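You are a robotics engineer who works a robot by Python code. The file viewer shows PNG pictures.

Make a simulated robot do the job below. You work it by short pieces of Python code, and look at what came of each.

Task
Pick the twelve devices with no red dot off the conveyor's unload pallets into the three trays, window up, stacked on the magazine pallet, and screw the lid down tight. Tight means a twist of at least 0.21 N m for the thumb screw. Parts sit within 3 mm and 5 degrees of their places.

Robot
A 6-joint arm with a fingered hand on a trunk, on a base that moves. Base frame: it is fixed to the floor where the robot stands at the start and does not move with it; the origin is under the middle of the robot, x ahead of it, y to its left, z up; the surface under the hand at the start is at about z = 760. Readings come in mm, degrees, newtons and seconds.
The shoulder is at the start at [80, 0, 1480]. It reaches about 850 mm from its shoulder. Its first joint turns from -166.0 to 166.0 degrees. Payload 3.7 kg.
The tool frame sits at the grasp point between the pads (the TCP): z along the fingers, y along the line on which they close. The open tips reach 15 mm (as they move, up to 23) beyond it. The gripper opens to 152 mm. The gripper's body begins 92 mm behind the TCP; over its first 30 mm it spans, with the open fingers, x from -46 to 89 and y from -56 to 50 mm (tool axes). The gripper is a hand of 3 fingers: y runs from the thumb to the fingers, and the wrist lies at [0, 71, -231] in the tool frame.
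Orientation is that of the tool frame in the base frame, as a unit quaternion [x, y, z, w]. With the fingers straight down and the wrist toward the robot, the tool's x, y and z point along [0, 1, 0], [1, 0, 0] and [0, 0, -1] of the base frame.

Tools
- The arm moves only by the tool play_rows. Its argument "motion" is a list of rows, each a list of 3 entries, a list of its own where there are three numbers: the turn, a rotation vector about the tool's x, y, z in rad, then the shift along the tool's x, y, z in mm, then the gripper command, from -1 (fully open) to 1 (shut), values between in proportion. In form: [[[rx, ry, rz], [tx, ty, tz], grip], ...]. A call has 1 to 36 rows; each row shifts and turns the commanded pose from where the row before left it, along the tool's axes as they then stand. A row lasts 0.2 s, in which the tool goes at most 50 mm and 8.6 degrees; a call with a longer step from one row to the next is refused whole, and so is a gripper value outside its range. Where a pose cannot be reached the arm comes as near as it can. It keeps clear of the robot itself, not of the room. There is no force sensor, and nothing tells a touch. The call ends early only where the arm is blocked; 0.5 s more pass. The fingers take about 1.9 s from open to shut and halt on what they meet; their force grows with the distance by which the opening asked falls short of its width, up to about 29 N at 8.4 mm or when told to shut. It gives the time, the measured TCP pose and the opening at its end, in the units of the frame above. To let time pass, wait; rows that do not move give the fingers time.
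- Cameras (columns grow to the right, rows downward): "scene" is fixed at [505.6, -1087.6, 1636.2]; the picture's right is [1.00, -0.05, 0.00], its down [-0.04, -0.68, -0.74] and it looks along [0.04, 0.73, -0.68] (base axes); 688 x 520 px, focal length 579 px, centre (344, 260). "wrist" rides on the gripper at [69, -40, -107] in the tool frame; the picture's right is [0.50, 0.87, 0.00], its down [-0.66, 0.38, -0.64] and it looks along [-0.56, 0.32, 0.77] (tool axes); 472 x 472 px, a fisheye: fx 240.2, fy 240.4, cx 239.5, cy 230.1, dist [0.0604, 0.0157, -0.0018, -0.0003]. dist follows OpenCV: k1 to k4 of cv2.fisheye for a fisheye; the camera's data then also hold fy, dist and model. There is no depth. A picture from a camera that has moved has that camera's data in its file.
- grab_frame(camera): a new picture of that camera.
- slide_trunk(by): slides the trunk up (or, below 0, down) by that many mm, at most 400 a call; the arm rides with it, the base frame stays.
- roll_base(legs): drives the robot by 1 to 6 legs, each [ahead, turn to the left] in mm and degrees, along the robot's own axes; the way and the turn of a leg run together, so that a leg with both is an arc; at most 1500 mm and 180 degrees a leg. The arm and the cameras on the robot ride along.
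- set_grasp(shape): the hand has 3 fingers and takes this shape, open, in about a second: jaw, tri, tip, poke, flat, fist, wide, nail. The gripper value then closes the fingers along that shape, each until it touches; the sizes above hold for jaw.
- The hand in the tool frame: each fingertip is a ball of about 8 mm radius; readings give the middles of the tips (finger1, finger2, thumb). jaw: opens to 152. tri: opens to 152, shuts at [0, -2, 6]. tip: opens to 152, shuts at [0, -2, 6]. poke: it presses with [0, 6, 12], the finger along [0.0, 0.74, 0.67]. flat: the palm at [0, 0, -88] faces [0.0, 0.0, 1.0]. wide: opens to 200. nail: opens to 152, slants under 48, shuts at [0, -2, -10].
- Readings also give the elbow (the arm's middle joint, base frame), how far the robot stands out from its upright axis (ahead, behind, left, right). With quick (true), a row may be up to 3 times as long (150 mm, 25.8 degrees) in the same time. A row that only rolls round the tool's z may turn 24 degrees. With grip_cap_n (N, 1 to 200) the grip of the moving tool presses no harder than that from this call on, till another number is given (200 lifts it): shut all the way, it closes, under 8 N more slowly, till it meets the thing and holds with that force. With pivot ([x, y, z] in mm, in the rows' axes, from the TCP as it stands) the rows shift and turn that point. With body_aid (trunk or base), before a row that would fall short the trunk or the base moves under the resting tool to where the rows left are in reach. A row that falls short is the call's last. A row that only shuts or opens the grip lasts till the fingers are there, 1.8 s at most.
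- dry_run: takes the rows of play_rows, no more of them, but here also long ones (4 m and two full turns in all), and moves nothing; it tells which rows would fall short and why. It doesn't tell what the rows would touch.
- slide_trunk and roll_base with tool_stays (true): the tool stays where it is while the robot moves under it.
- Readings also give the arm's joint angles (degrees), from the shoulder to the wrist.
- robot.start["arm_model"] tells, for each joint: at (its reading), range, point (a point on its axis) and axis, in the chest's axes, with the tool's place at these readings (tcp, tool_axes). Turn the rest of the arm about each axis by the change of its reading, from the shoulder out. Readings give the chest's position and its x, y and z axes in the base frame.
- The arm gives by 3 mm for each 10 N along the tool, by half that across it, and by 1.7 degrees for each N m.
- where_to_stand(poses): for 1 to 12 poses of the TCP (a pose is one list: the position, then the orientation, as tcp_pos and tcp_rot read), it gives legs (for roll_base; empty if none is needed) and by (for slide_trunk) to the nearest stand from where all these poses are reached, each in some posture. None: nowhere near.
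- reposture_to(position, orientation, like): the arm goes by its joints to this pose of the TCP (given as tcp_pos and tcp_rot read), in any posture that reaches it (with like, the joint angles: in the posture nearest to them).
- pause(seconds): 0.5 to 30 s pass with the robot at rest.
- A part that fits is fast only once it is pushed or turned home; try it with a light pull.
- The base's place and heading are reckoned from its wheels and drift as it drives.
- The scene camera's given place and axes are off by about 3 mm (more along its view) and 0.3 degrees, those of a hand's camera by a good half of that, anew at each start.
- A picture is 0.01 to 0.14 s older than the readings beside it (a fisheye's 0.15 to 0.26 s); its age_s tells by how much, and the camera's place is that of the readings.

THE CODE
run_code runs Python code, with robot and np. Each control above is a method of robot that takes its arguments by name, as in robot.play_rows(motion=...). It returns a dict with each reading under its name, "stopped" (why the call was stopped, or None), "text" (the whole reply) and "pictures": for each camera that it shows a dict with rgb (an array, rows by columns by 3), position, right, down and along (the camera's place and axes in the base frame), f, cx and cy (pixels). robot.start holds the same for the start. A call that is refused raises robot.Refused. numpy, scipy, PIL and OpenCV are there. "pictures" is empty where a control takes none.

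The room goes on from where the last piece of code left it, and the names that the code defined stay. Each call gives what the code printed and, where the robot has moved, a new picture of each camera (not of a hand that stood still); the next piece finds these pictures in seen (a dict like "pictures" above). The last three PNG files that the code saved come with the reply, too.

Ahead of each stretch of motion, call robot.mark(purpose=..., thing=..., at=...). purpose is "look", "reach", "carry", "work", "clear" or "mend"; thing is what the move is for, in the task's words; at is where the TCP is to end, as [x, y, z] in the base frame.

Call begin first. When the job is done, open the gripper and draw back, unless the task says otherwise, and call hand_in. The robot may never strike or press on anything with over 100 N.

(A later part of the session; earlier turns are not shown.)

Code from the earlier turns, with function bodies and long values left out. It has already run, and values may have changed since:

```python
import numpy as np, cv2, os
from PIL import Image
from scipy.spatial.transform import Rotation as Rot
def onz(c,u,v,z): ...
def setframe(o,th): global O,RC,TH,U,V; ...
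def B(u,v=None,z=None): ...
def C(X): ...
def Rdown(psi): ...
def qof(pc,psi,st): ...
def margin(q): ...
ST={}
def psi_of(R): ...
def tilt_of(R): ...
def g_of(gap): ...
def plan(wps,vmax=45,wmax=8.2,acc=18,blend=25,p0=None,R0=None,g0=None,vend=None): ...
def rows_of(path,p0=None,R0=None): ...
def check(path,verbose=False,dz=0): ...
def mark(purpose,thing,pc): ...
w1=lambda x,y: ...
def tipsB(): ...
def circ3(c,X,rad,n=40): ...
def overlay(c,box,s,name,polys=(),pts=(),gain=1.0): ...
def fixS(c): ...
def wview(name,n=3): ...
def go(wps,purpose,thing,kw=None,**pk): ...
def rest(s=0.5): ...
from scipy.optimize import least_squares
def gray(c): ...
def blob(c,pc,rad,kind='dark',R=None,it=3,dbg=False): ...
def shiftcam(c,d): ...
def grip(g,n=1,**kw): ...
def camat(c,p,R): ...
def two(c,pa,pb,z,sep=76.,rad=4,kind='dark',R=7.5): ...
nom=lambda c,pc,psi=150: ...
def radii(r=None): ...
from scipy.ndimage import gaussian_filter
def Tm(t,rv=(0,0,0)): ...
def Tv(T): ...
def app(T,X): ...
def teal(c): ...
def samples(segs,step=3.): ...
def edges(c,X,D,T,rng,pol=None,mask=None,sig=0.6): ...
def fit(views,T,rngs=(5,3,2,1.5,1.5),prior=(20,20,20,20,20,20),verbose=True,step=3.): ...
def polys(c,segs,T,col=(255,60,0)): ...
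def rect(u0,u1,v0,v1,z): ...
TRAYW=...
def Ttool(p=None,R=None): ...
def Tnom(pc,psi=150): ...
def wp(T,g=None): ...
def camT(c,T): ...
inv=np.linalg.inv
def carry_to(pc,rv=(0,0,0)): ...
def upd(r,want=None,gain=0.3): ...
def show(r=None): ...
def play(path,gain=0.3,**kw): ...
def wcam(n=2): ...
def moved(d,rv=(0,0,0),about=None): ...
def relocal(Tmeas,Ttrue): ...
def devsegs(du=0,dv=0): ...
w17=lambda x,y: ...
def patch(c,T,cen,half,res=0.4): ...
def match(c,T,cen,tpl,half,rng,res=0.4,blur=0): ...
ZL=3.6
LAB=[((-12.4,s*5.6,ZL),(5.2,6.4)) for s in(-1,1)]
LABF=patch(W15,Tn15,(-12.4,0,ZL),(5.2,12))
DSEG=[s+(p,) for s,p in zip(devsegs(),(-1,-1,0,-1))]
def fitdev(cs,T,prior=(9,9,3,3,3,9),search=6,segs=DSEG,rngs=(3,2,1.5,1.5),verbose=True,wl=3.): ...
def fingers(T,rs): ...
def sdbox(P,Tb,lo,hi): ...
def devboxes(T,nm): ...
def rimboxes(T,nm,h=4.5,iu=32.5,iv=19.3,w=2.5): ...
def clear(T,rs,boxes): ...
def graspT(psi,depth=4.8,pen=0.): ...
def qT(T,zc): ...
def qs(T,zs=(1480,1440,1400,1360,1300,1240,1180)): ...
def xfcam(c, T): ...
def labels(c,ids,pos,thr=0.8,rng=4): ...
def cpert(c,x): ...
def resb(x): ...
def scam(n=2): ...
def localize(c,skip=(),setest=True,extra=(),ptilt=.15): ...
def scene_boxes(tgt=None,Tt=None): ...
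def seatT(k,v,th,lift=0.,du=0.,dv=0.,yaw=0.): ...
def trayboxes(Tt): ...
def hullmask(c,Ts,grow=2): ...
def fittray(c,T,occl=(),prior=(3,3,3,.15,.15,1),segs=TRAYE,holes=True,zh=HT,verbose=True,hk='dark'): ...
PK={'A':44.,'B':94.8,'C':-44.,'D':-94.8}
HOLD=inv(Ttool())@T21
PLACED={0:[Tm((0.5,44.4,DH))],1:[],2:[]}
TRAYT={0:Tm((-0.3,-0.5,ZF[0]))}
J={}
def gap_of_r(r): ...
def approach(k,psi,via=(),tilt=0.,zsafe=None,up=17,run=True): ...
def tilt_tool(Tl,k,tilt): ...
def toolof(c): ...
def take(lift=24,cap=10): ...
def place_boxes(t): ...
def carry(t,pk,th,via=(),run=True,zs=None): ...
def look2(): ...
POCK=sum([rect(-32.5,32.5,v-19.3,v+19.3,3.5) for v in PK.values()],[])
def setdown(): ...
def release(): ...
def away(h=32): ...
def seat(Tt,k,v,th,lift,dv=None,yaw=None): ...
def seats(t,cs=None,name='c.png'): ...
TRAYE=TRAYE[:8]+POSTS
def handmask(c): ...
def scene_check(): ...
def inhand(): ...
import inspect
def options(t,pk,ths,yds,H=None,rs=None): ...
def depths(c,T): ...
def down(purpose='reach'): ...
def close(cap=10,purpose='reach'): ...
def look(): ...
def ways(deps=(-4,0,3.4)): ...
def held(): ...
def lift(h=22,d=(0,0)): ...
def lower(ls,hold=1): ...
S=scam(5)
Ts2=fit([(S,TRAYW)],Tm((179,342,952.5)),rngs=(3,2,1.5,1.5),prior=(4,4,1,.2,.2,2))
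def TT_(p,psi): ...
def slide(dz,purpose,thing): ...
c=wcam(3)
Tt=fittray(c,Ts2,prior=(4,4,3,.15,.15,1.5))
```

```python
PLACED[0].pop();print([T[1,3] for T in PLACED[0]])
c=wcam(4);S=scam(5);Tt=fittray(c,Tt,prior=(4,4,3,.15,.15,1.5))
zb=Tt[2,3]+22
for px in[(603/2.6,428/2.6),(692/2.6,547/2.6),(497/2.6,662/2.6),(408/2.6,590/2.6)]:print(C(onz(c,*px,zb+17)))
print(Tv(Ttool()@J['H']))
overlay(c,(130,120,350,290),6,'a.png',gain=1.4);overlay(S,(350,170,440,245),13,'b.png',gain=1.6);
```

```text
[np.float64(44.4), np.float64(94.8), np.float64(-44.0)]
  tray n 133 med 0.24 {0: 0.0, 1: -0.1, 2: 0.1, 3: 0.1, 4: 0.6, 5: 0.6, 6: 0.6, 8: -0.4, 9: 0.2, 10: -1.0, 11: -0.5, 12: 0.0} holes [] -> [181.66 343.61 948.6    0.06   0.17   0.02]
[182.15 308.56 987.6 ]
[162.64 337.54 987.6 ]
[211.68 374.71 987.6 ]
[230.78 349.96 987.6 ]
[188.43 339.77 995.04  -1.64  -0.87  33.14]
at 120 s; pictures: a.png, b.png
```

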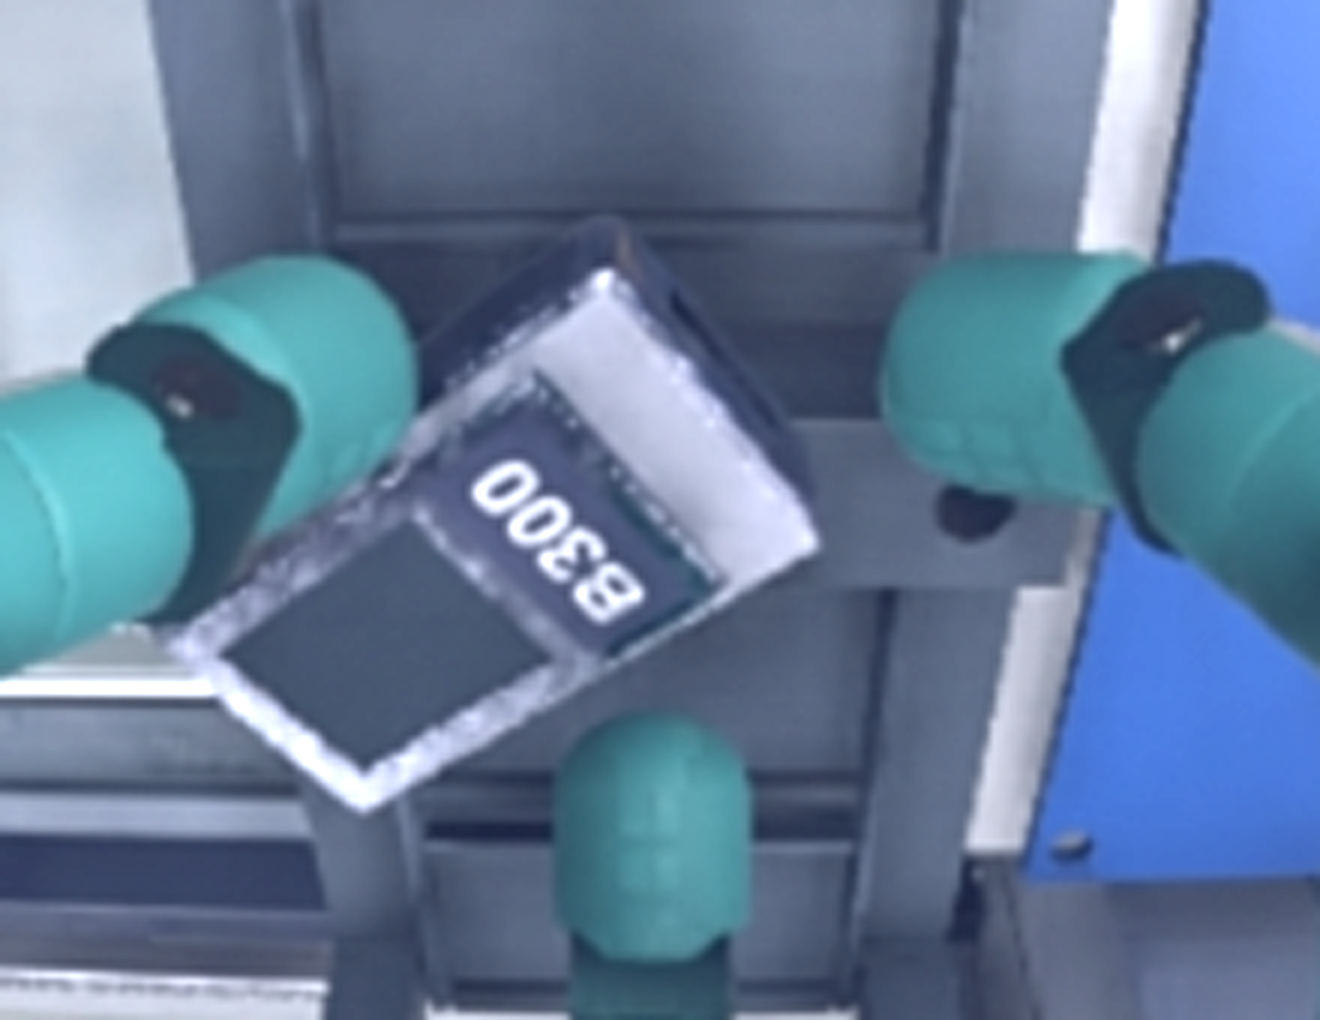

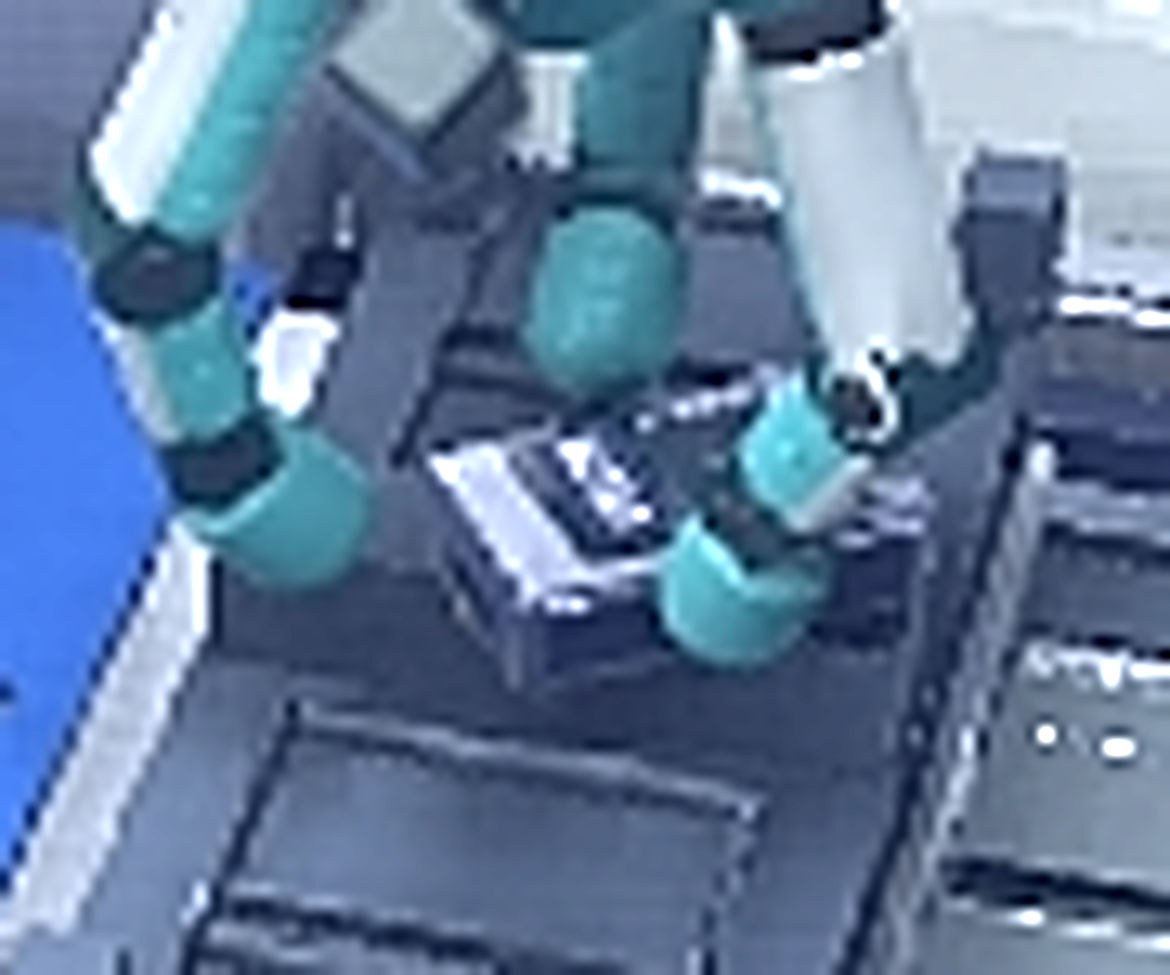

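```python
Td=Tm((196.8,342.7,zb+17),(0,0,38))
Td=fitdev([c],Td,prior=(9,9,.05,.05,.05,9),search=3);print(Tv(Td),depths(c,Td))
Td_=fitdev([c],Td,prior=(9,9,3,3,3,9),search=0);print(Tv(Td_),depths(c,Td_))
print('in tray',Tv(inv(Tt)@Td),Tv(inv(Tt)@Td_))
Tw=Ts2@inv(Tt)@Td;print('scene',match(S,Tw,(-12.4,0,ZL),LABF,(5.2,12),5,blur=0.8)[1:])
overlay(c,(130,120,350,290),6,'a.png',polys(c,DSEG,Td,(255,255,0))+[(circ3(c,t,8),(255,0,0)) for t in tipsB()],gain=1.4);overlay(S,(350,170,440,245),13,'b.png',polys(S,DSEG,Tw,(255,255,0)),gain=1.6);
print(ST['r']['text'])
```

```text
n 30 med 0.38 {0: 1.0, 1: -1.1, 2: -0.0, 3: -1.1} labels 2
[197.57 342.17 987.6    0.    -0.    36.3 ] [[-52.8, 7.6, 4.2], [-1.3, 30.1, 3.9], [-6.1, -26.0, 4.6]]
  n 36 med 0.23 {0: -0.1, 1: 0.0, 2: -0.0, 3: -0.4} labels 2
[197.25 338.79 992.05  -1.89  -0.21  36.71] [[-50.4, 10.5, -0.3], [1.2, 32.6, 0.5], [-4.1, -23.4, -0.6]]
in tray [15.8  -1.4  39.05 -0.11 -0.14 36.28] [15.46 -4.78 43.51 -2.   -0.35 36.69]
scene (np.float32(0.8547926), array([-0.34, -0.76,  0.  ]))
time_s: 120.3
tcp_pos: [644.7, -251.6, 998.9]
tcp_rot: [-0.343, 0.939, -0.002, 0.001]
finger_gap: 50.1
shape: jaw
fingertips: [[28.9, 16.2, 6.1], [-27.3, 16.1, 6.4], [-0.3, -33.3, 5.7]]
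joint angles: [-45.2, 53.5, 0.0, 42.3, -38.3, -83.6, -107.0]
elbow: [355.8, -301.7, 1239.4]
trunk travel left (down, up): [-774.0, 66.0]
robot x, y, heading: [11.9, -385.4, -22.1]
stands out: [608.0, 268.0, 456.0, 304.0]
chest position: [9.8, -385.1, 1412.5]
chest axes: [[0.9253, -0.3792, -0.0001], [0.3792, 0.9253, -0.0001], [0.0001, 0.0001, 1.0]]
at 120 s; pictures: a.png, b.png
```

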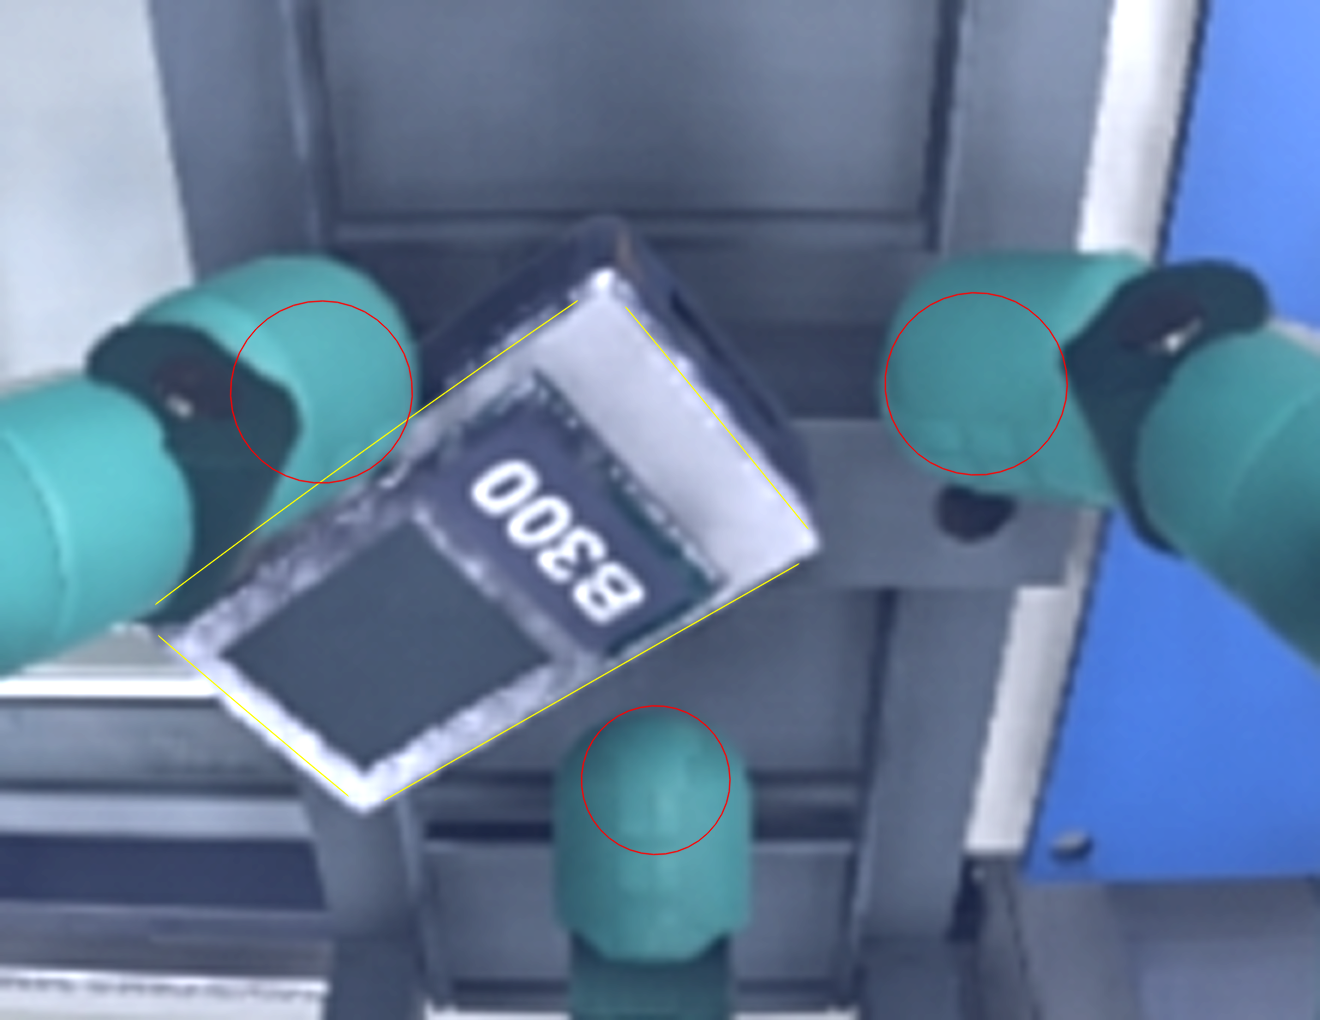

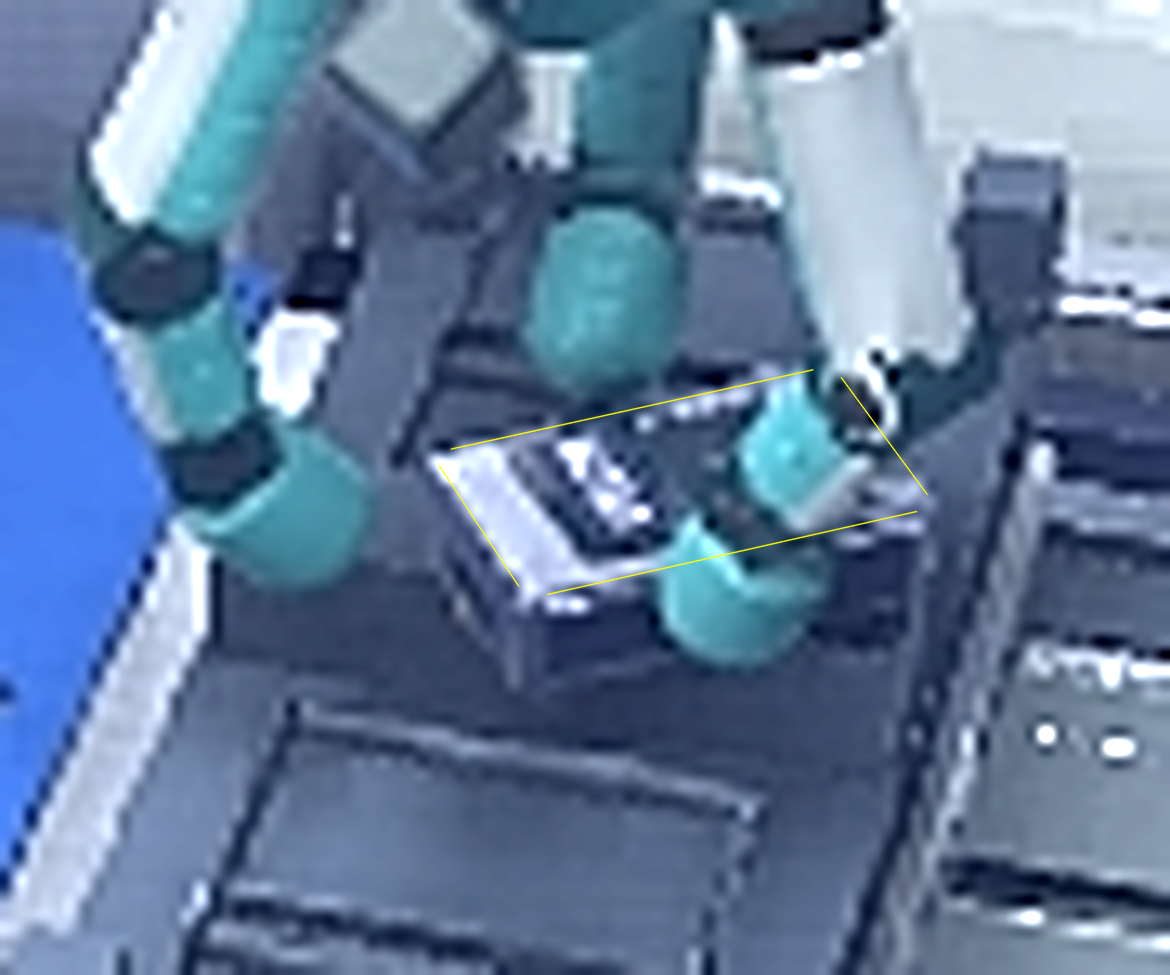

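```python
Td=fitdev([c],Tm((197.5,341.8,zb+17.5),(0,0,36.4)),prior=(9,9,.05,.05,.05,9),search=0);print(Tv(Td))
J.update(T=Td,Td=Td,psi=115.5,Tsup=Tt);G,r0=graspT(115.5,3.5);J['r0']=r0
a=np.array([5,0,-3.5]);Tl=Td@Tm((1.5,0,0))@Tm(a)@Tm((0,0,0),(2,0,0))@Tm(-a)@G
print(app(inv(Td),np.array([f[0] for f in fingers(Tl,36)])).round(1))
T0=Ttool();T1=Tl.copy();T1[2,3]=T0[2,3]-1.5
path=[(ST['p'],ST['R'],g_of(57))]+plan([wp(T1,g_of(57)),wp(Tl)],vmax=6,acc=4,blend=3,vend=2,g0=g_of(57));path+=[path[-1]]*2
print(check(path));mark('mend','device',Tl[:3,3]);play(path,gain=0)
c=wcam(3);Tt=fittray(c,J['Tsup'],occl=[Td],prior=(4,4,3,.15,.15,1.5));Tp=Tt@inv(J['Tsup'])@Td
Tb=fitdev([c],Tp,prior=(9,9,.05,.05,.05,9),search=3);print(Tv(inv(Tp)@Tb),depths(c,Tb))
Tb_=fitdev([c],Tb,prior=(9,9,3,3,3,9),search=0);print(Tv(inv(Tp)@Tb_),depths(c,Tb_))
overlay(c,(130,120,350,290),6,'a.png',polys(c,DSEG,Tb,(255,255,0))+[(circ3(c,t,8),(255,0,0)) for t in tipsB()],gain=1.4);
```

```text
n 34 med 0.50 {0: 1.1, 1: -1.0, 2: -0.0, 3: -1.4} labels 2
[197.59 341.82 988.1    0.    -0.01  36.21]
[[-43.6   4.   -3.4]
 [ 12.7  30.8  -2.4]
 [  7.8 -31.3  -4.6]]
[32, 33, 35, 33, 31, 30, 30, 30]
t 122.3  tcp [189.59 340.18 993.  ] est [190.8  338.04 990.64] psi 151.8 tilt [-1.04  1.37] gap 57.2 r [36.8 37.3 36.3] tz [5.8 6.6 5.8] chest 1412.5
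  err [-1.21  2.14  2.36]
  tray n 103 med 0.13 {0: 0.0, 1: -0.1, 2: 0.0, 3: 0.1, 5: 1.1, 6: 0.7, 8: -0.5, 9: -0.1, 10: -0.4, 11: 1.0} holes [] -> [181.14 342.96 948.61   0.03   0.19   0.05]
  n 47 med 0.87 {0: 0.1, 1: -1.0, 2: -0.3, 3: -0.9} labels 2
[-0.18  0.04  0.01  0.   -0.   -0.79] [[-43.5, 3.3, -3.2], [14.1, 32.1, -3.0], [10.0, -30.9, -4.4]]
  n 50 med 0.21 {0: -0.4, 1: 0.0, 2: 0.0, 3: 0.1} labels 2
[-1.3  -2.1   3.08 -0.04  0.65  0.84] [[-42.1, 6.7, -6.8], [16.3, 33.8, -5.9], [10.4, -29.1, -7.4]]
at 122 s; pictures: scene, wrist, a.png
```

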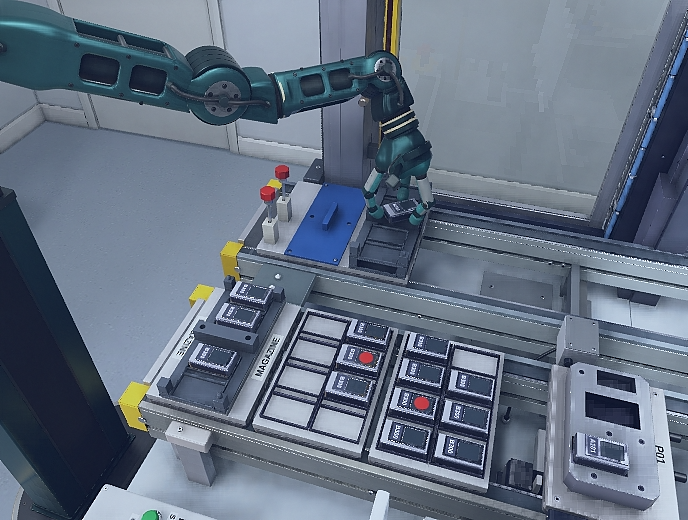

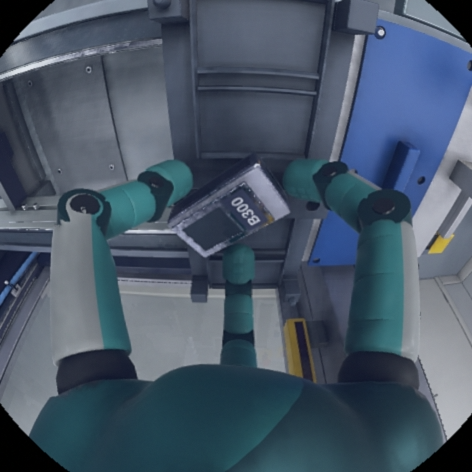

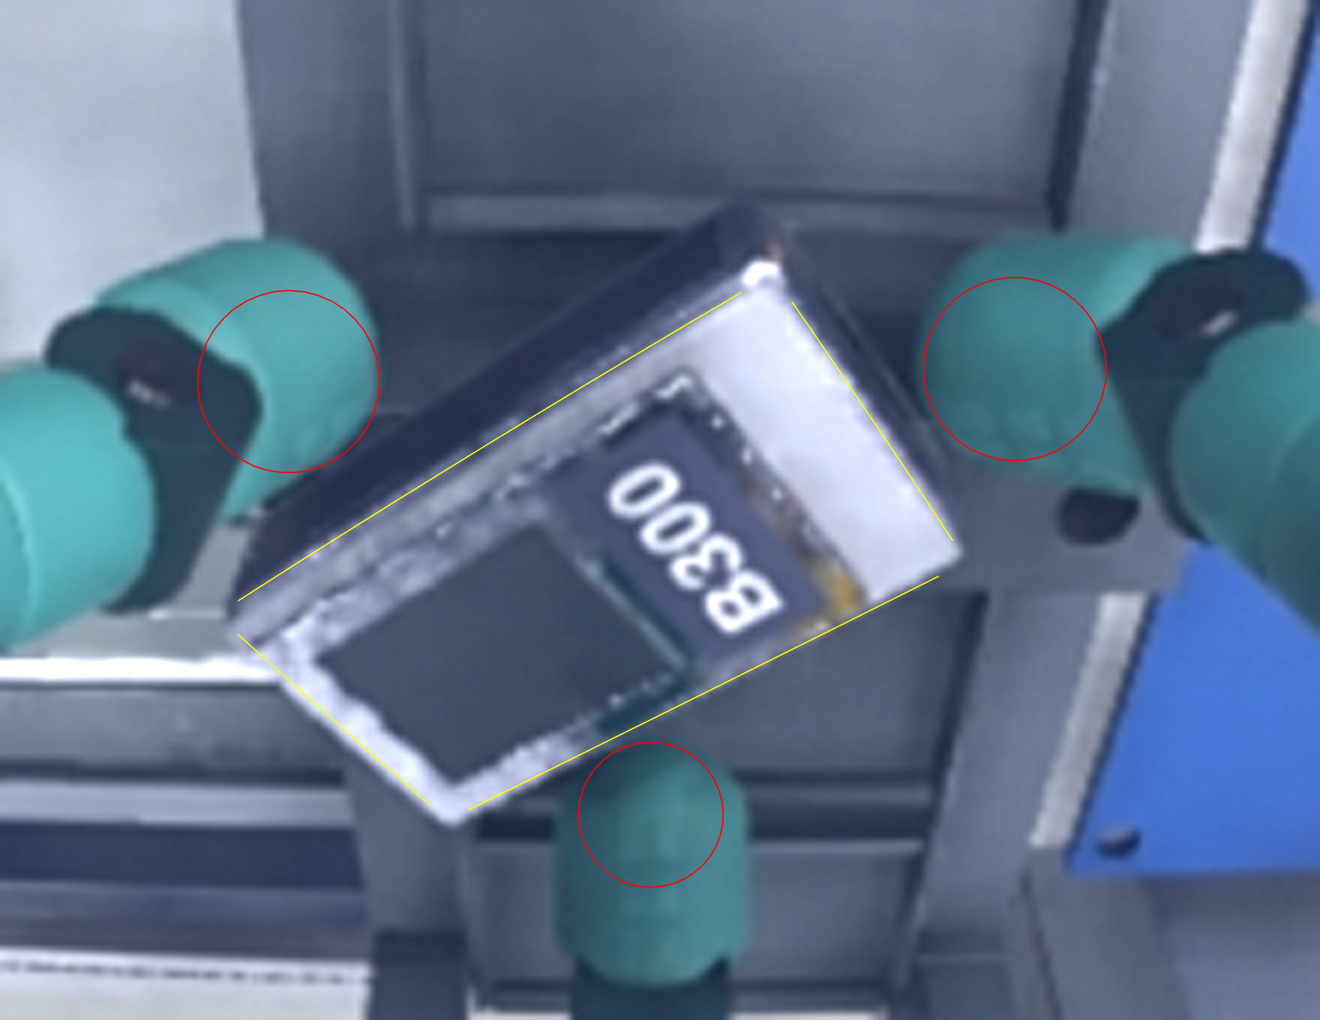

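```python
def labfit(c,T,tpl,half=(6.4,13.2),res=.4,free=(0,1,2,5)):
    """photometric fit of the label patch incl. distance"""
    def TT(x):
        y=np.zeros(6);y[list(free)]=x;A=T.copy();A[:3,:3]=Rot.from_rotvec(np.radians(y[3:])).as_matrix()@T[:3,:3];A[:3,3]+=y[:3];return A
    def nz(I):I=gaussian_filter(I.astype(float),.8);return (I-I.mean())/I.std()
    t=nz(tpl);f=lambda x:(nz(patch(c,TT(x),(-12.4,0,ZL),half,res))-t).ravel()
    so=least_squares(f,np.zeros(len(free)),diff_step=None,x_scale=1,jac=lambda x:np.stack([(f(x+.15*e)-f(x-.15*e))/.3 for e in np.eye(len(free))],1))
    return TT(so.x),np.sqrt(2*so.cost/t.size)
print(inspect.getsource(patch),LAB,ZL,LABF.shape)
cb=J['cb'];Tcb=fitdev([cb],Tm((203.8,-80,939.5)),prior=(9,9,.05,.05,.05,9));tplA=patch(cb,Tcb,(-12.4,0,ZL),(5.2,12),.4)
cl=J['c'];Tcl=fitdev([cl],Tm((205.1,-81,939.5)),prior=(9,9,.05,.05,.05,9));tplB=patch(cl,Tcl,(-12.4,0,ZL),(5.2,12),.4)
for nm,tp_ in(('cb',tplA),('look',tplB),('LABF',LABF)):
    Tq,e=labfit(c,Tb,tp_,(5.2,12));print(nm,round(e,2),Tv(inv(Tp)@Tq),depths(c,Tq))
Tq,e=labfit(cb,Tcb,tplB,(5.2,12));print('cb vs look',e,Tv(Tq))
Tq,e=labfit(cl,Tcl,LABF,(5.2,12));print('look vs LABF',e,Tv(Tq))
```

```text
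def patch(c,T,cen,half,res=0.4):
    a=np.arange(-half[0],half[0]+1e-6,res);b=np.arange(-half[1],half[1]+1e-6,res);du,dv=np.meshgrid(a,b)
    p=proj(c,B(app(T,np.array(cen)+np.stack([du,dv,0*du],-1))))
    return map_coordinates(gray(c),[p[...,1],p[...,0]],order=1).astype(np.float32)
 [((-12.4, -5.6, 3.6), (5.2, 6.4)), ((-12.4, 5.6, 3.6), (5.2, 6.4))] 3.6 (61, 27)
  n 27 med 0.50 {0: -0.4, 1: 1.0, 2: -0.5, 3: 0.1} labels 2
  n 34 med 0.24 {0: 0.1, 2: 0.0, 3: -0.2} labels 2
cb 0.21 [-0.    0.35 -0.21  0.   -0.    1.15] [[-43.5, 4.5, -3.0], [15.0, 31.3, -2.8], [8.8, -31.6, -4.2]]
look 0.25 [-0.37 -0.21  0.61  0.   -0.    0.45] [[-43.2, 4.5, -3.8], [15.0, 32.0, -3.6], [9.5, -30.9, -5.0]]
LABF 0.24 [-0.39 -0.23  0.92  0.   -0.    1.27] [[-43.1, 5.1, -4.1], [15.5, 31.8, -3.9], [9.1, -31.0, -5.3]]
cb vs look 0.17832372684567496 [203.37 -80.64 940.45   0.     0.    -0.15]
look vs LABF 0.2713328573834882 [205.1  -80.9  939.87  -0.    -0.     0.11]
at 122 s; pictures: none, as the robot has not moved
```

```python
Td=Tb@Tm((-.2,-.1,.5),(0,0,1.2));J['T']=J['Td']=Td
d=Td[:3,:3]@np.array([-2.5,-.4,.6]);T1=moved(d);gc=g_of(2*J['r0']-26)
path=[(B(T1[:3,3]),ST['R'],g_of(57)),(B(T1[:3,3]),ST['R'],g_of(52))]+[(B(T1[:3,3]),ST['R'],gc)]*2
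mark('mend','device',T1[:3,3]);play(path,gain=0,grip_cap_n=10)
c=wcam(3);Tb=fitdev([c],Td,prior=(9,9,.05,.05,.05,9));Tb,e=labfit(c,Tb,tplB,(5.2,12));print(e,Tv(inv(Td)@Tb),depths(c,Tb))
J['H']=inv(Ttool())@Tb;J['cb']=c
print('D reach',qs(seat(TRAYT[0],0,PK['D'],4,0)@inv(J['H'])),'|',qs(Tm((0,0,34))@seat(TRAYT[0],0,PK['D'],4,0)@inv(J['H'])))
overlay(c,(130,120,350,290),6,'a.png',polys(c,DSEG,Tb,(255,255,0))+[(circ3(c,t,8),(255,0,0)) for t in tipsB()],gain=1.4);
```

```text
t 124.3  tcp [187.24 338.15 993.3 ] est [189.03 336.23 991.24] psi 151.8 tilt [-1.04  1.37] gap 39.9 r [24.1 26.4 28.1] tz [4.7 4.6 5.7] chest 1412.5
  err [-1.79  1.92  2.06]
  n 29 med 0.25 {0: 0.4, 1: -0.4, 2: 0.0, 3: 0.2} labels 2
0.22821511288642007 [ 4.91 -1.63  2.82  0.   -0.   -1.08] [[-38.0, 4.6, -4.8], [0.7, 24.3, -4.0], [-1.4, -22.7, -6.8]]
D reach  m 29  | m 21  | m 12  | m  4  | m-10  | m-22  | m-32  | |  m 22  | m 14  | m  5  | m -4  | m-17  | m-28  | m-36  |
at 124 s; pictures: scene, wrist, a.png
```

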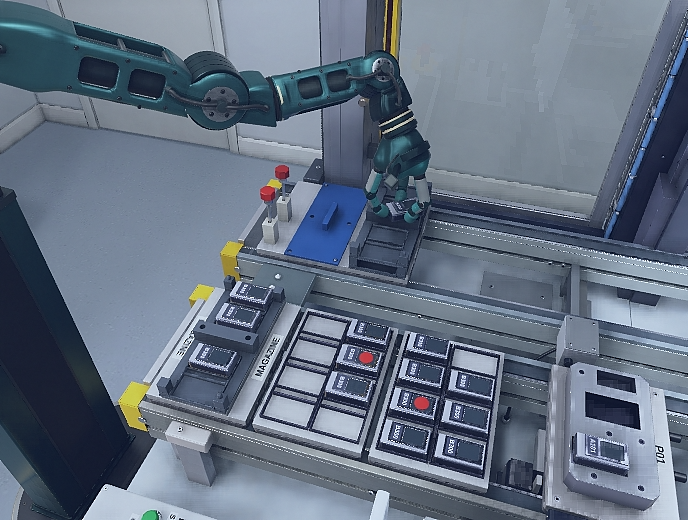

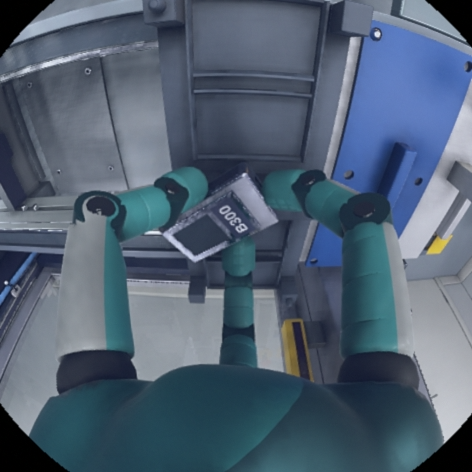

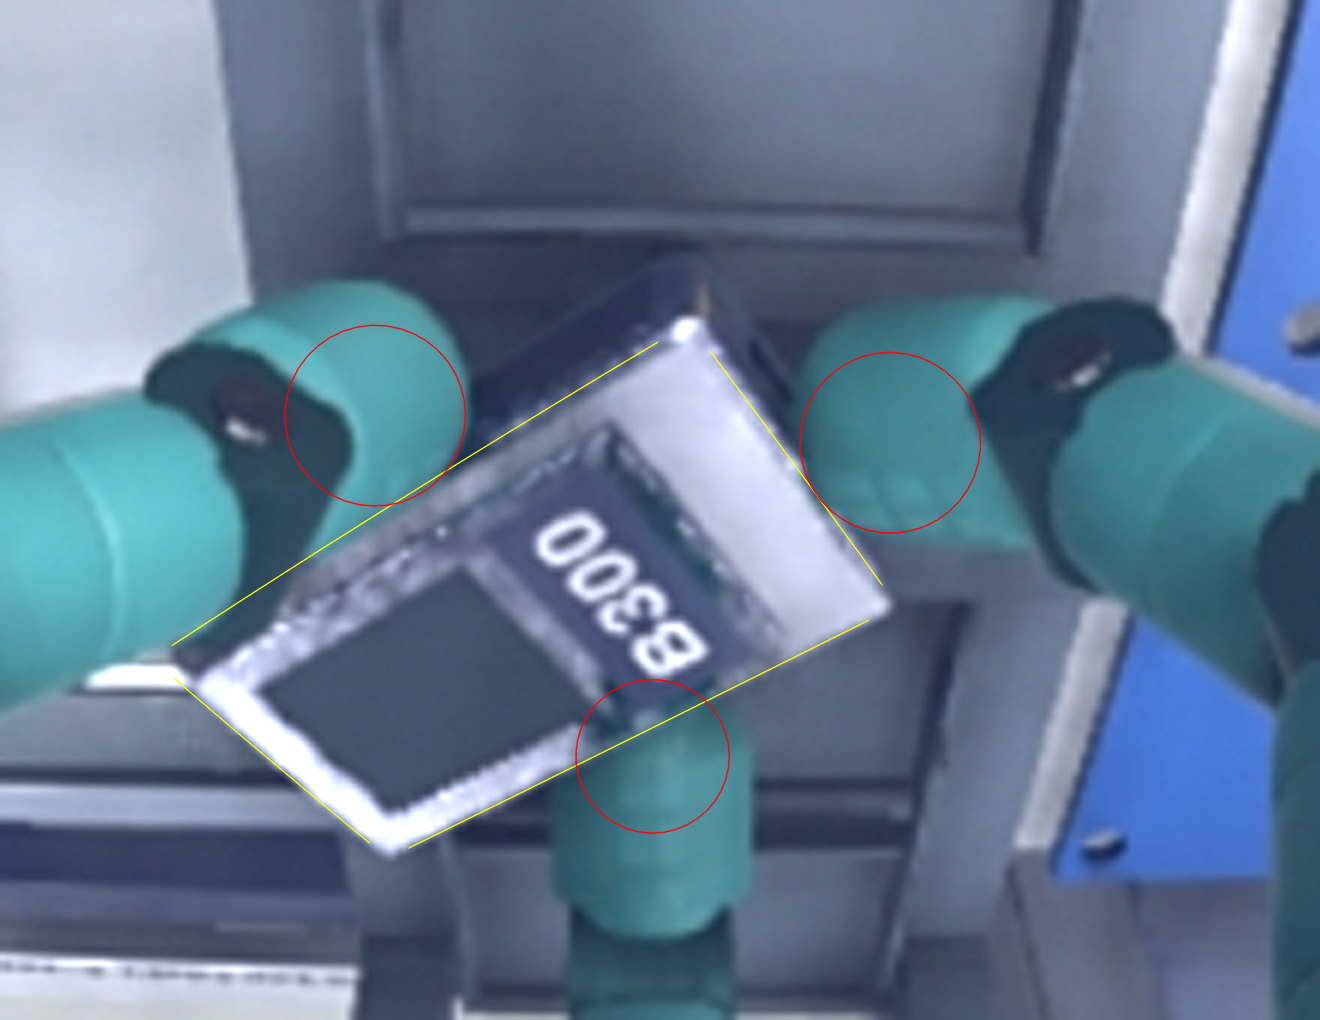

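```python
slide(66,'mend','device');rest()
def inhand2(show_=True):
    """device pose in the tool frame: edges + label, with the side pads equally far from its middle"""
    c=wcam(3);T=fitdev([c],Ttool()@J['H'],prior=(9,9,3,1,1,9),verbose=False);T=fitdev([c],T,prior=(9,9,3,1,1,9),search=0)
    tp=np.array(ST['r']['fingertips']);ray=T[:3,3]-C(np.array(c['position']));ray/=np.linalg.norm(ray)
    D=app(inv(T)@Ttool(),tp);side=np.argsort(abs(D[:,0]))[:2];asym=D[side,1].mean();s=asym/(T[:3,1]@ray)
    print('  free fit tips',D.round(1).tolist(),'shift along ray %.1f'%s)
    T=Tm(ray*np.clip(s*.7,-3,3))@T;T=fitdev([c],T,prior=(9,9,.05,1,1,9),search=0,verbose=False);H=inv(Ttool())@T
    d=Tv(inv(J['H'])@H);print('  change in hand',d,'\n  tips in device frame',app(inv(H),tp).round(1).tolist(),'device tilt',Tv(T)[3:])
    J['H']=H
    if show_:overlay(c,(130,120,350,290),5,'b.png',polys(c,DSEG,T,(255,255,0)),gain=1.3)
    return d
inhand2()
options(0,'D',(4,5.5,7),[(0,0),(-.6,-.2)],rs=radii()[0]+1.5)
```

```text
t 125.7  tcp [ 186.51  338.1  1057.7 ] est [ 189.03  336.23 1058.24] psi 151.8 tilt [-1.04  1.37] gap 39.7 r [24.1 26.4 28.1] tz [4.7 4.6 5.7] chest 1479.5
t 126.2  tcp [ 186.51  338.42 1058.2 ] est [ 189.03  336.23 1058.24] psi 151.8 tilt [-1.04  1.37] gap 39.5 r [24.1 26.4 28.1] tz [4.7 4.6 5.7] chest 1479.4
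  n 30 med 0.50 {0: 0.9, 1: -0.1, 2: 0.0, 3: -0.7} labels 2
  free fit tips [[-38.5, 2.9, -3.5], [-0.3, 23.7, -2.6], [-1.2, -23.3, -5.8]] shift along ray 0.4
  change in hand [ 0.48  0.81 -1.41 -0.71 -0.24 -1.58] 
  tips in device frame [[-38.6, 2.7, -3.2], [-0.4, 23.5, -2.3], [-1.3, -23.5, -5.6]] device tilt [-0.63 -0.43 33.99]
  th 4 yaw 0 dv 0 [{'post': -1.1, 'rim': 3.6}, {'nb': -0.0, 'nbcap': 1.5}, {'floor': 3.8, 'rim': -0.1}] open [{'post': -1.0}, {'nb': -1.9, 'nbcap': -0.3}, {'floor': 4.1, 'rim': 0.3}]
  th 4 yaw -0.6 dv -0.2 [{'post': -0.4, 'rim': 3.5}, {'nb': -0.2, 'nbcap': 1.3}, {'floor': 3.7, 'rim': -0.2}] open [{'post': -0.2}, {'nb': -2.0, 'nbcap': -0.5}, {'floor': 4.0, 'rim': 0.2}]
  th 5.5 yaw 0 dv 0 [{'post': -1.7, 'rim': 4.0}, {'nb': 1.0, 'nbcap': 2.5}, {'floor': 3.7, 'rim': -0.1}] open [{'post': -1.5}, {'nb': -0.9, 'nbcap': 0.7}, {'floor': 4.1, 'rim': 0.3}]
  th 5.5 yaw -0.6 dv -0.2 [{'post': -1.0, 'rim': 4.0}, {'nb': 0.8, 'nbcap': 2.4}, {'floor': 3.6, 'rim': -0.2}] open [{'post': -0.8}, {'nb': -1.1, 'nbcap': 0.6}, {'floor': 4.0, 'rim': 0.2}]
  th 7 yaw 0 dv 0 [{'post': -2.2, 'rim': 4.4}, {'nb': 1.9, 'nbcap': 3.6}, {'floor': 3.7, 'rim': -0.1}] open [{'post': -2.0}, {'nb': -0.0, 'nbcap': 1.7}, {'floor': 4.0, 'rim': 0.3}]
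  th 7 yaw -0.6 dv -0.2 [{'post': -1.5, 'rim': 4.4}, {'nb': 1.7, 'nbcap': 3.4}, {'floor': 3.6, 'rim': -0.3}] open [{'post': -1.3}, {'nb': -0.2, 'nbcap': 1.6}, {'floor': 3.9, 'rim': 0.1}]
at 126 s; pictures: scene, wrist, b.png
```

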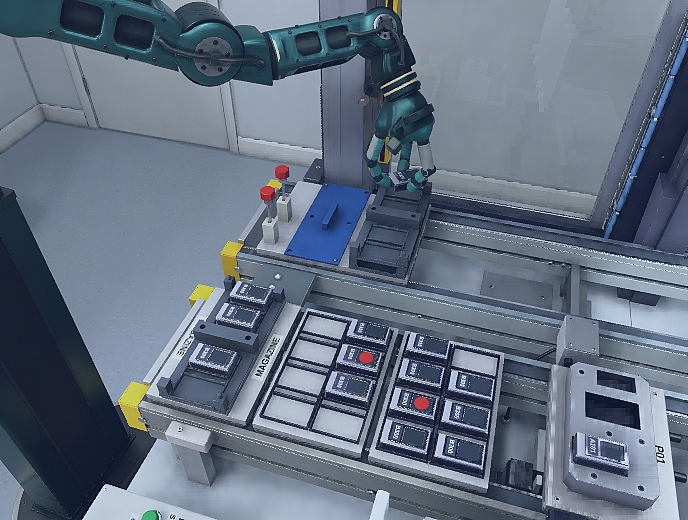

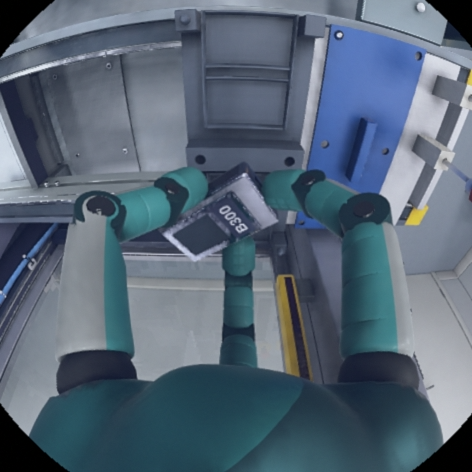

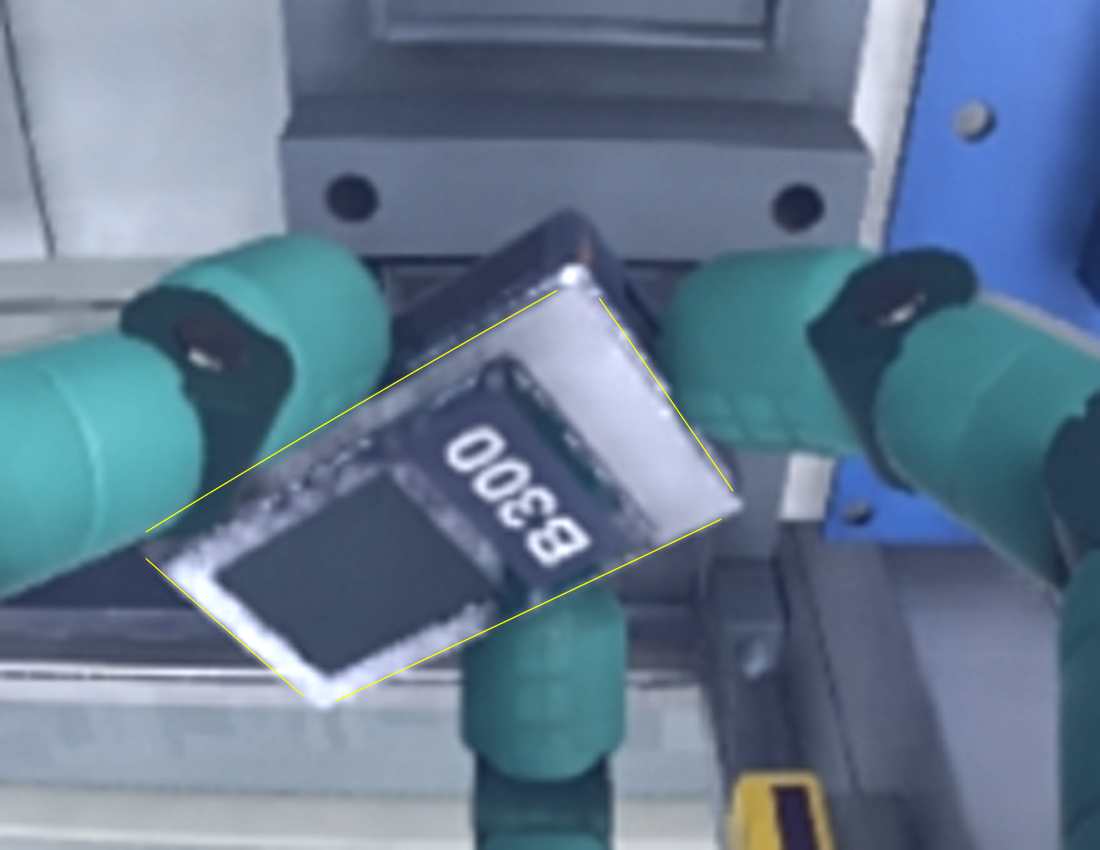

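```python
print(DSEG)
c=wcam(4);T=Ttool()@J['H']
for sg in([DSEG[2]],[DSEG[2],DSEG[3]],[DSEG[1],DSEG[2],DSEG[3]],DSEG):
    Tq=fitdev([c],T,prior=(9,9,.05,.05,.05,9),search=0,segs=sg,wl=1.);print(Tv(Tq))
for tp_ in(tplA,tplB,LABF):print(Tv(labfit(c,T,tp_,(5.2,12),free=(0,1,5))[0]))
Pt=patch(c,T,(0,0,0),(38,26),.1);Image.fromarray(np.clip(Pt*1.3,0,255).astype(np.uint8)[::-1]).save('a.png')
```

```text
[((-28.0, -17.6, 0), (28.0, -17.6, 0), -1), ((31.0, -14.600000000000001, 0), (31.0, 14.600000000000001, 0), -1), ((28.0, 17.6, 0), (-28.0, 17.6, 0), 0), ((-31.0, 14.600000000000001, 0), (-31.0, -14.600000000000001, 0), -1)]
  n 11 med 0.37 {0: -0.1} labels 2
[ 201.82  343.74 1057.01   -0.63   -0.43   34.64]
  n 15 med 0.29 {0: 0.0, 1: -0.3} labels 2
[ 201.37  343.38 1057.01   -0.63   -0.43   34.32]
  n 23 med 0.24 {0: -0.2, 1: -0.0, 2: -0.5} labels 2
[ 201.47  343.45 1057.02   -0.63   -0.43   34.4 ]
  n 29 med 0.27 {0: 0.4, 1: -0.2, 2: 0.2, 3: -0.5} labels 2
[ 201.46  343.59 1057.01   -0.63   -0.43   34.  ]
[ 201.79  343.67 1057.01   -0.63   -0.44   35.89]
[ 201.78  343.61 1057.01   -0.63   -0.44   35.24]
[ 201.75  343.81 1057.01   -0.63   -0.44   35.98]
at 126 s; pictures: a.png
```

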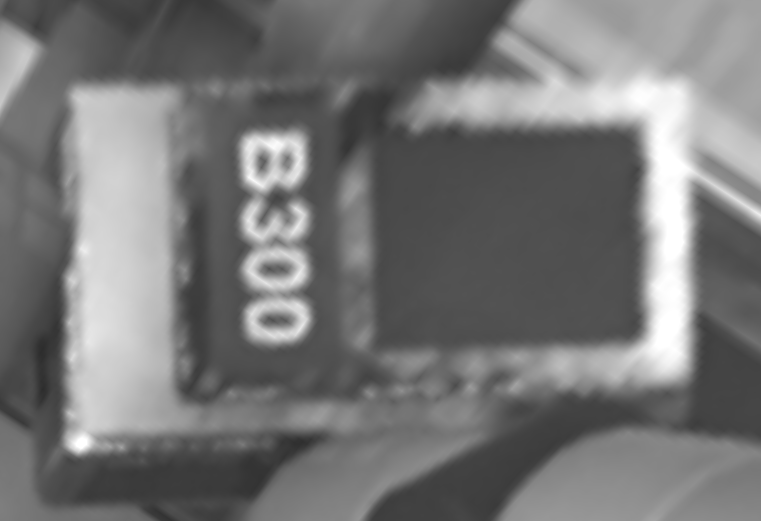

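```python
Tq=Tm((201.55,343.55,1057.0),(-.63,-.43,34.8));J['H']=inv(Ttool())@Tq
def look2():
    t=J['t'];c=wcam(3);Td=fitdev([c],Ttool()@J['H'],prior=(9,9,.1,.2,.2,.12),search=0)
    Tt=fittray(c,TRAYT[t],[Td]+[TRAYT[t]@T for T in PLACED[t]]);rel=inv(Tt)@Td
    print('  change in hand',Tv(inv(J['H'])@inv(Ttool())@Td),'\n  device in tray',Tv(rel),'seat',Tv(seat(np.eye(4),t,J['v'],J['th'],0)))
    J['H']=inv(Ttool())@Td;J['Tt']=Tt;J['rel']=rel
    overlay(c,(0,0,472,340),2.6,'c.png',polys(c,TRAYE,Tt)+polys(c,POCK,Tt,(0,255,0))+polys(c,DSEG,Td,(255,255,0)),gain=1.3)
J.update(yaw=-.4,dv=-.3,t=0,v=PK['D'],th=4.8)
Ts=seat(TRAYT[0],0,PK['D'],4.8,0)@inv(J['H']);print(clear(Ts,radii()[0]+[0,1.5,1.5],place_boxes(0)))
hi=Tm((0,.5,40))@Ts;pre=Tm((0,.5,13))@Ts
go([((110,130,1040),135,None),wp(hi),wp(pre)],'mend','device',vmax=44,acc=10,blend=30,vend=4,kw=dict(gain=0))
rest();look2();scene_check()
```

```text
[{'post': -0.3, 'rim': 3.2}, {'nb': 0.3, 'nbcap': 1.9}, {'floor': 3.7, 'rim': -0.2}]
margins [34, 30, 25, 21, 17, 14, 13, 12, 12, 13, 15, 17, 20, 23, 25, 26]
t 129.9  tcp [-15.27 -94.29 968.8 ] est [-14.76 -94.88 969.33] psi 117.2 tilt [-0.36  7.7 ] gap 40.3 r [24.1 26.4 28.1] tz [4.7 4.6 5.7] chest 1479.4
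  err [-0.51  0.59 -0.53]
t 130.4  tcp [-15.21 -94.16 969.1 ] est [-14.76 -94.88 969.33] psi 117.2 tilt [-0.36  7.7 ] gap 40.3 r [24.1 26.4 28.1] tz [4.7 4.6 5.7] chest 1479.4
  n 23 med 0.49 {0: -0.2, 1: 0.3, 2: 0.5, 3: -0.3} labels 2
  tray n 56 med 0.24 {0: 0.6, 1: -0.1, 2: -0.2, 3: 0.3, 4: -0.0, 5: 0.1, 6: -0.7, 9: 0.4, 10: -1.1, 11: -0.1, 12: 0.1} holes [] -> [  0.85   0.8  934.46  -0.04   0.14   0.09]
  change in hand [ 0.4  -0.26  0.03  0.    0.01 -0.  ] 
  device in tray [ -0.99 -97.07  33.41   4.84  -0.15  -0.49] seat [ -0.01 -95.98  18.43   4.8   -0.02  -0.4 ]
  scene check 0.8527959 [ 1.69 -0.23  0.  ]
at 130 s; pictures: scene, wrist, c.png
```

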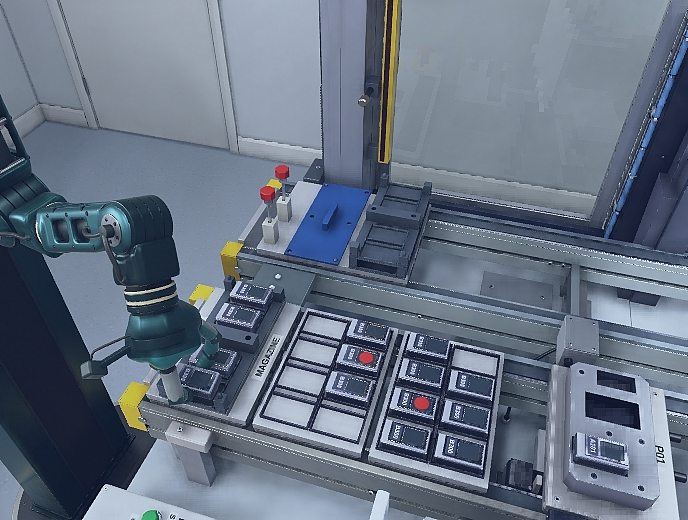

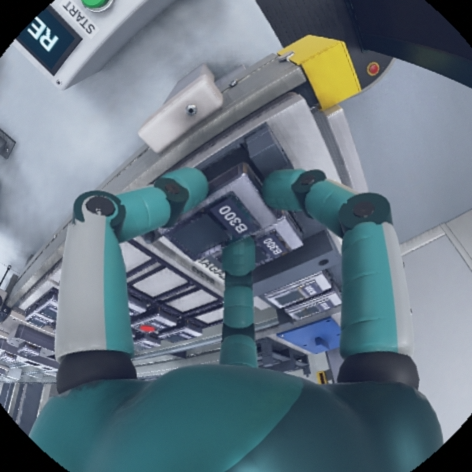

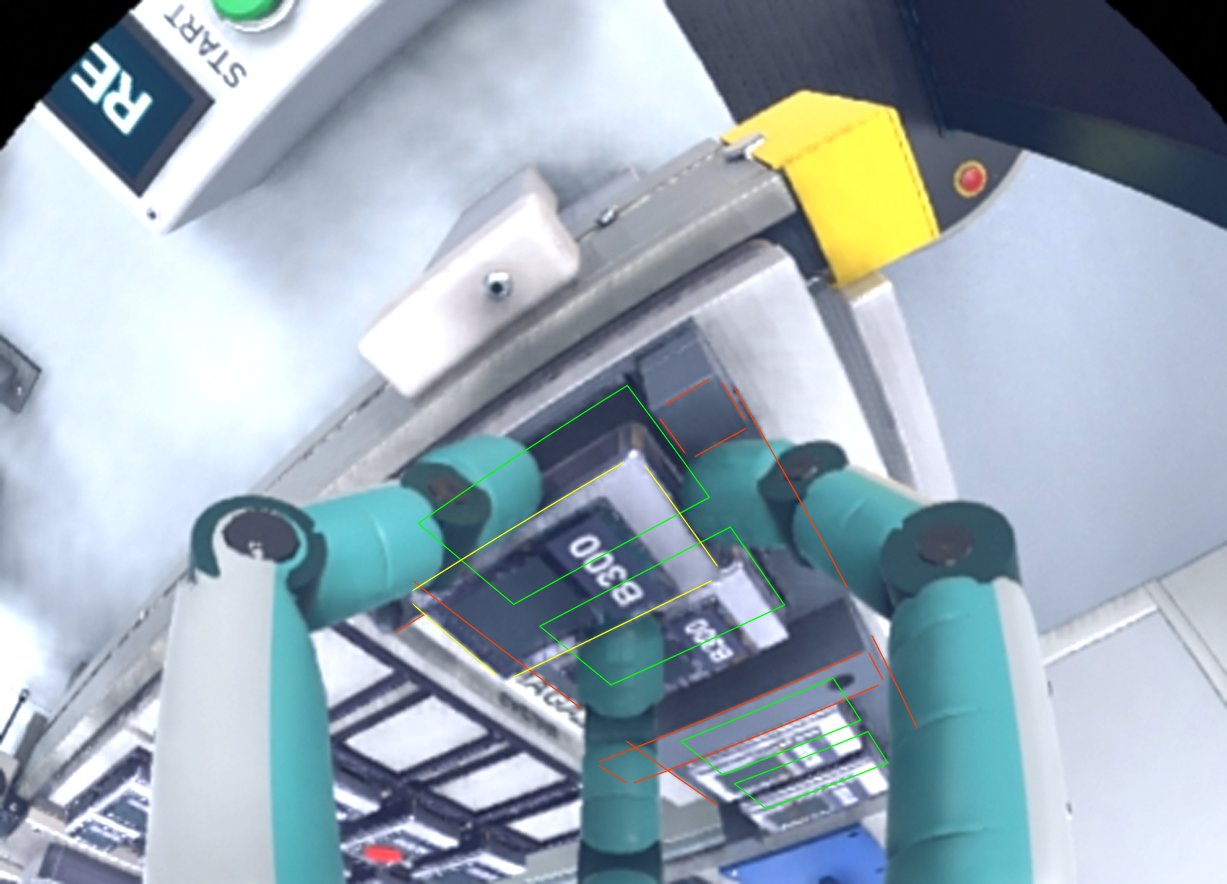

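```python
J['H']=J['H']@Tm((.6,0,0));d=lower((11,0),2);scene_check()
```

```text
margins [27, 27, 28, 29, 29, 29, 29]
t 132.3  tcp [-13.77 -92.25 956.8 ] est [-14.41 -93.82 954.37] psi 117.2 tilt [0.13 7.17] gap 41.5 r [24.1 27.5 27.2] tz [4.7 5.5 3.9] chest 1479.5
  err [0.64 1.57 2.43]
  n 21 med 0.38 {0: -0.4, 1: -0.0, 2: 0.0, 3: 0.2} labels 2
  tray n 27 med 0.40 {0: 0.1, 2: 0.0, 3: 1.4, 4: 0.3, 5: 1.3, 9: 0.3, 10: 0.6, 11: -0.5, 12: -0.4} holes [] -> [ -4.1   -2.27 938.92   0.01  -0.01   1.86]
  change in hand [-0.34  1.48 -0.12  0.01  0.02 -0.  ] 
  device in tray [  1.84 -91.52  14.06   4.77   0.08  -2.18] seat [ -0.01 -95.98  18.43   4.8   -0.02  -0.4 ]
  off seat [ 1.85  4.46 -4.37 -0.03  0.1  -1.78]
  tips in tray [[-37.2, -87.9, 11.2], [2.3, -68.0, 12.9], [-2.1, -115.2, 8.4]]
  scene check 0.8254228 [-4.24  0.84  0.  ]
at 132 s; pictures: scene, wrist, c.png
```

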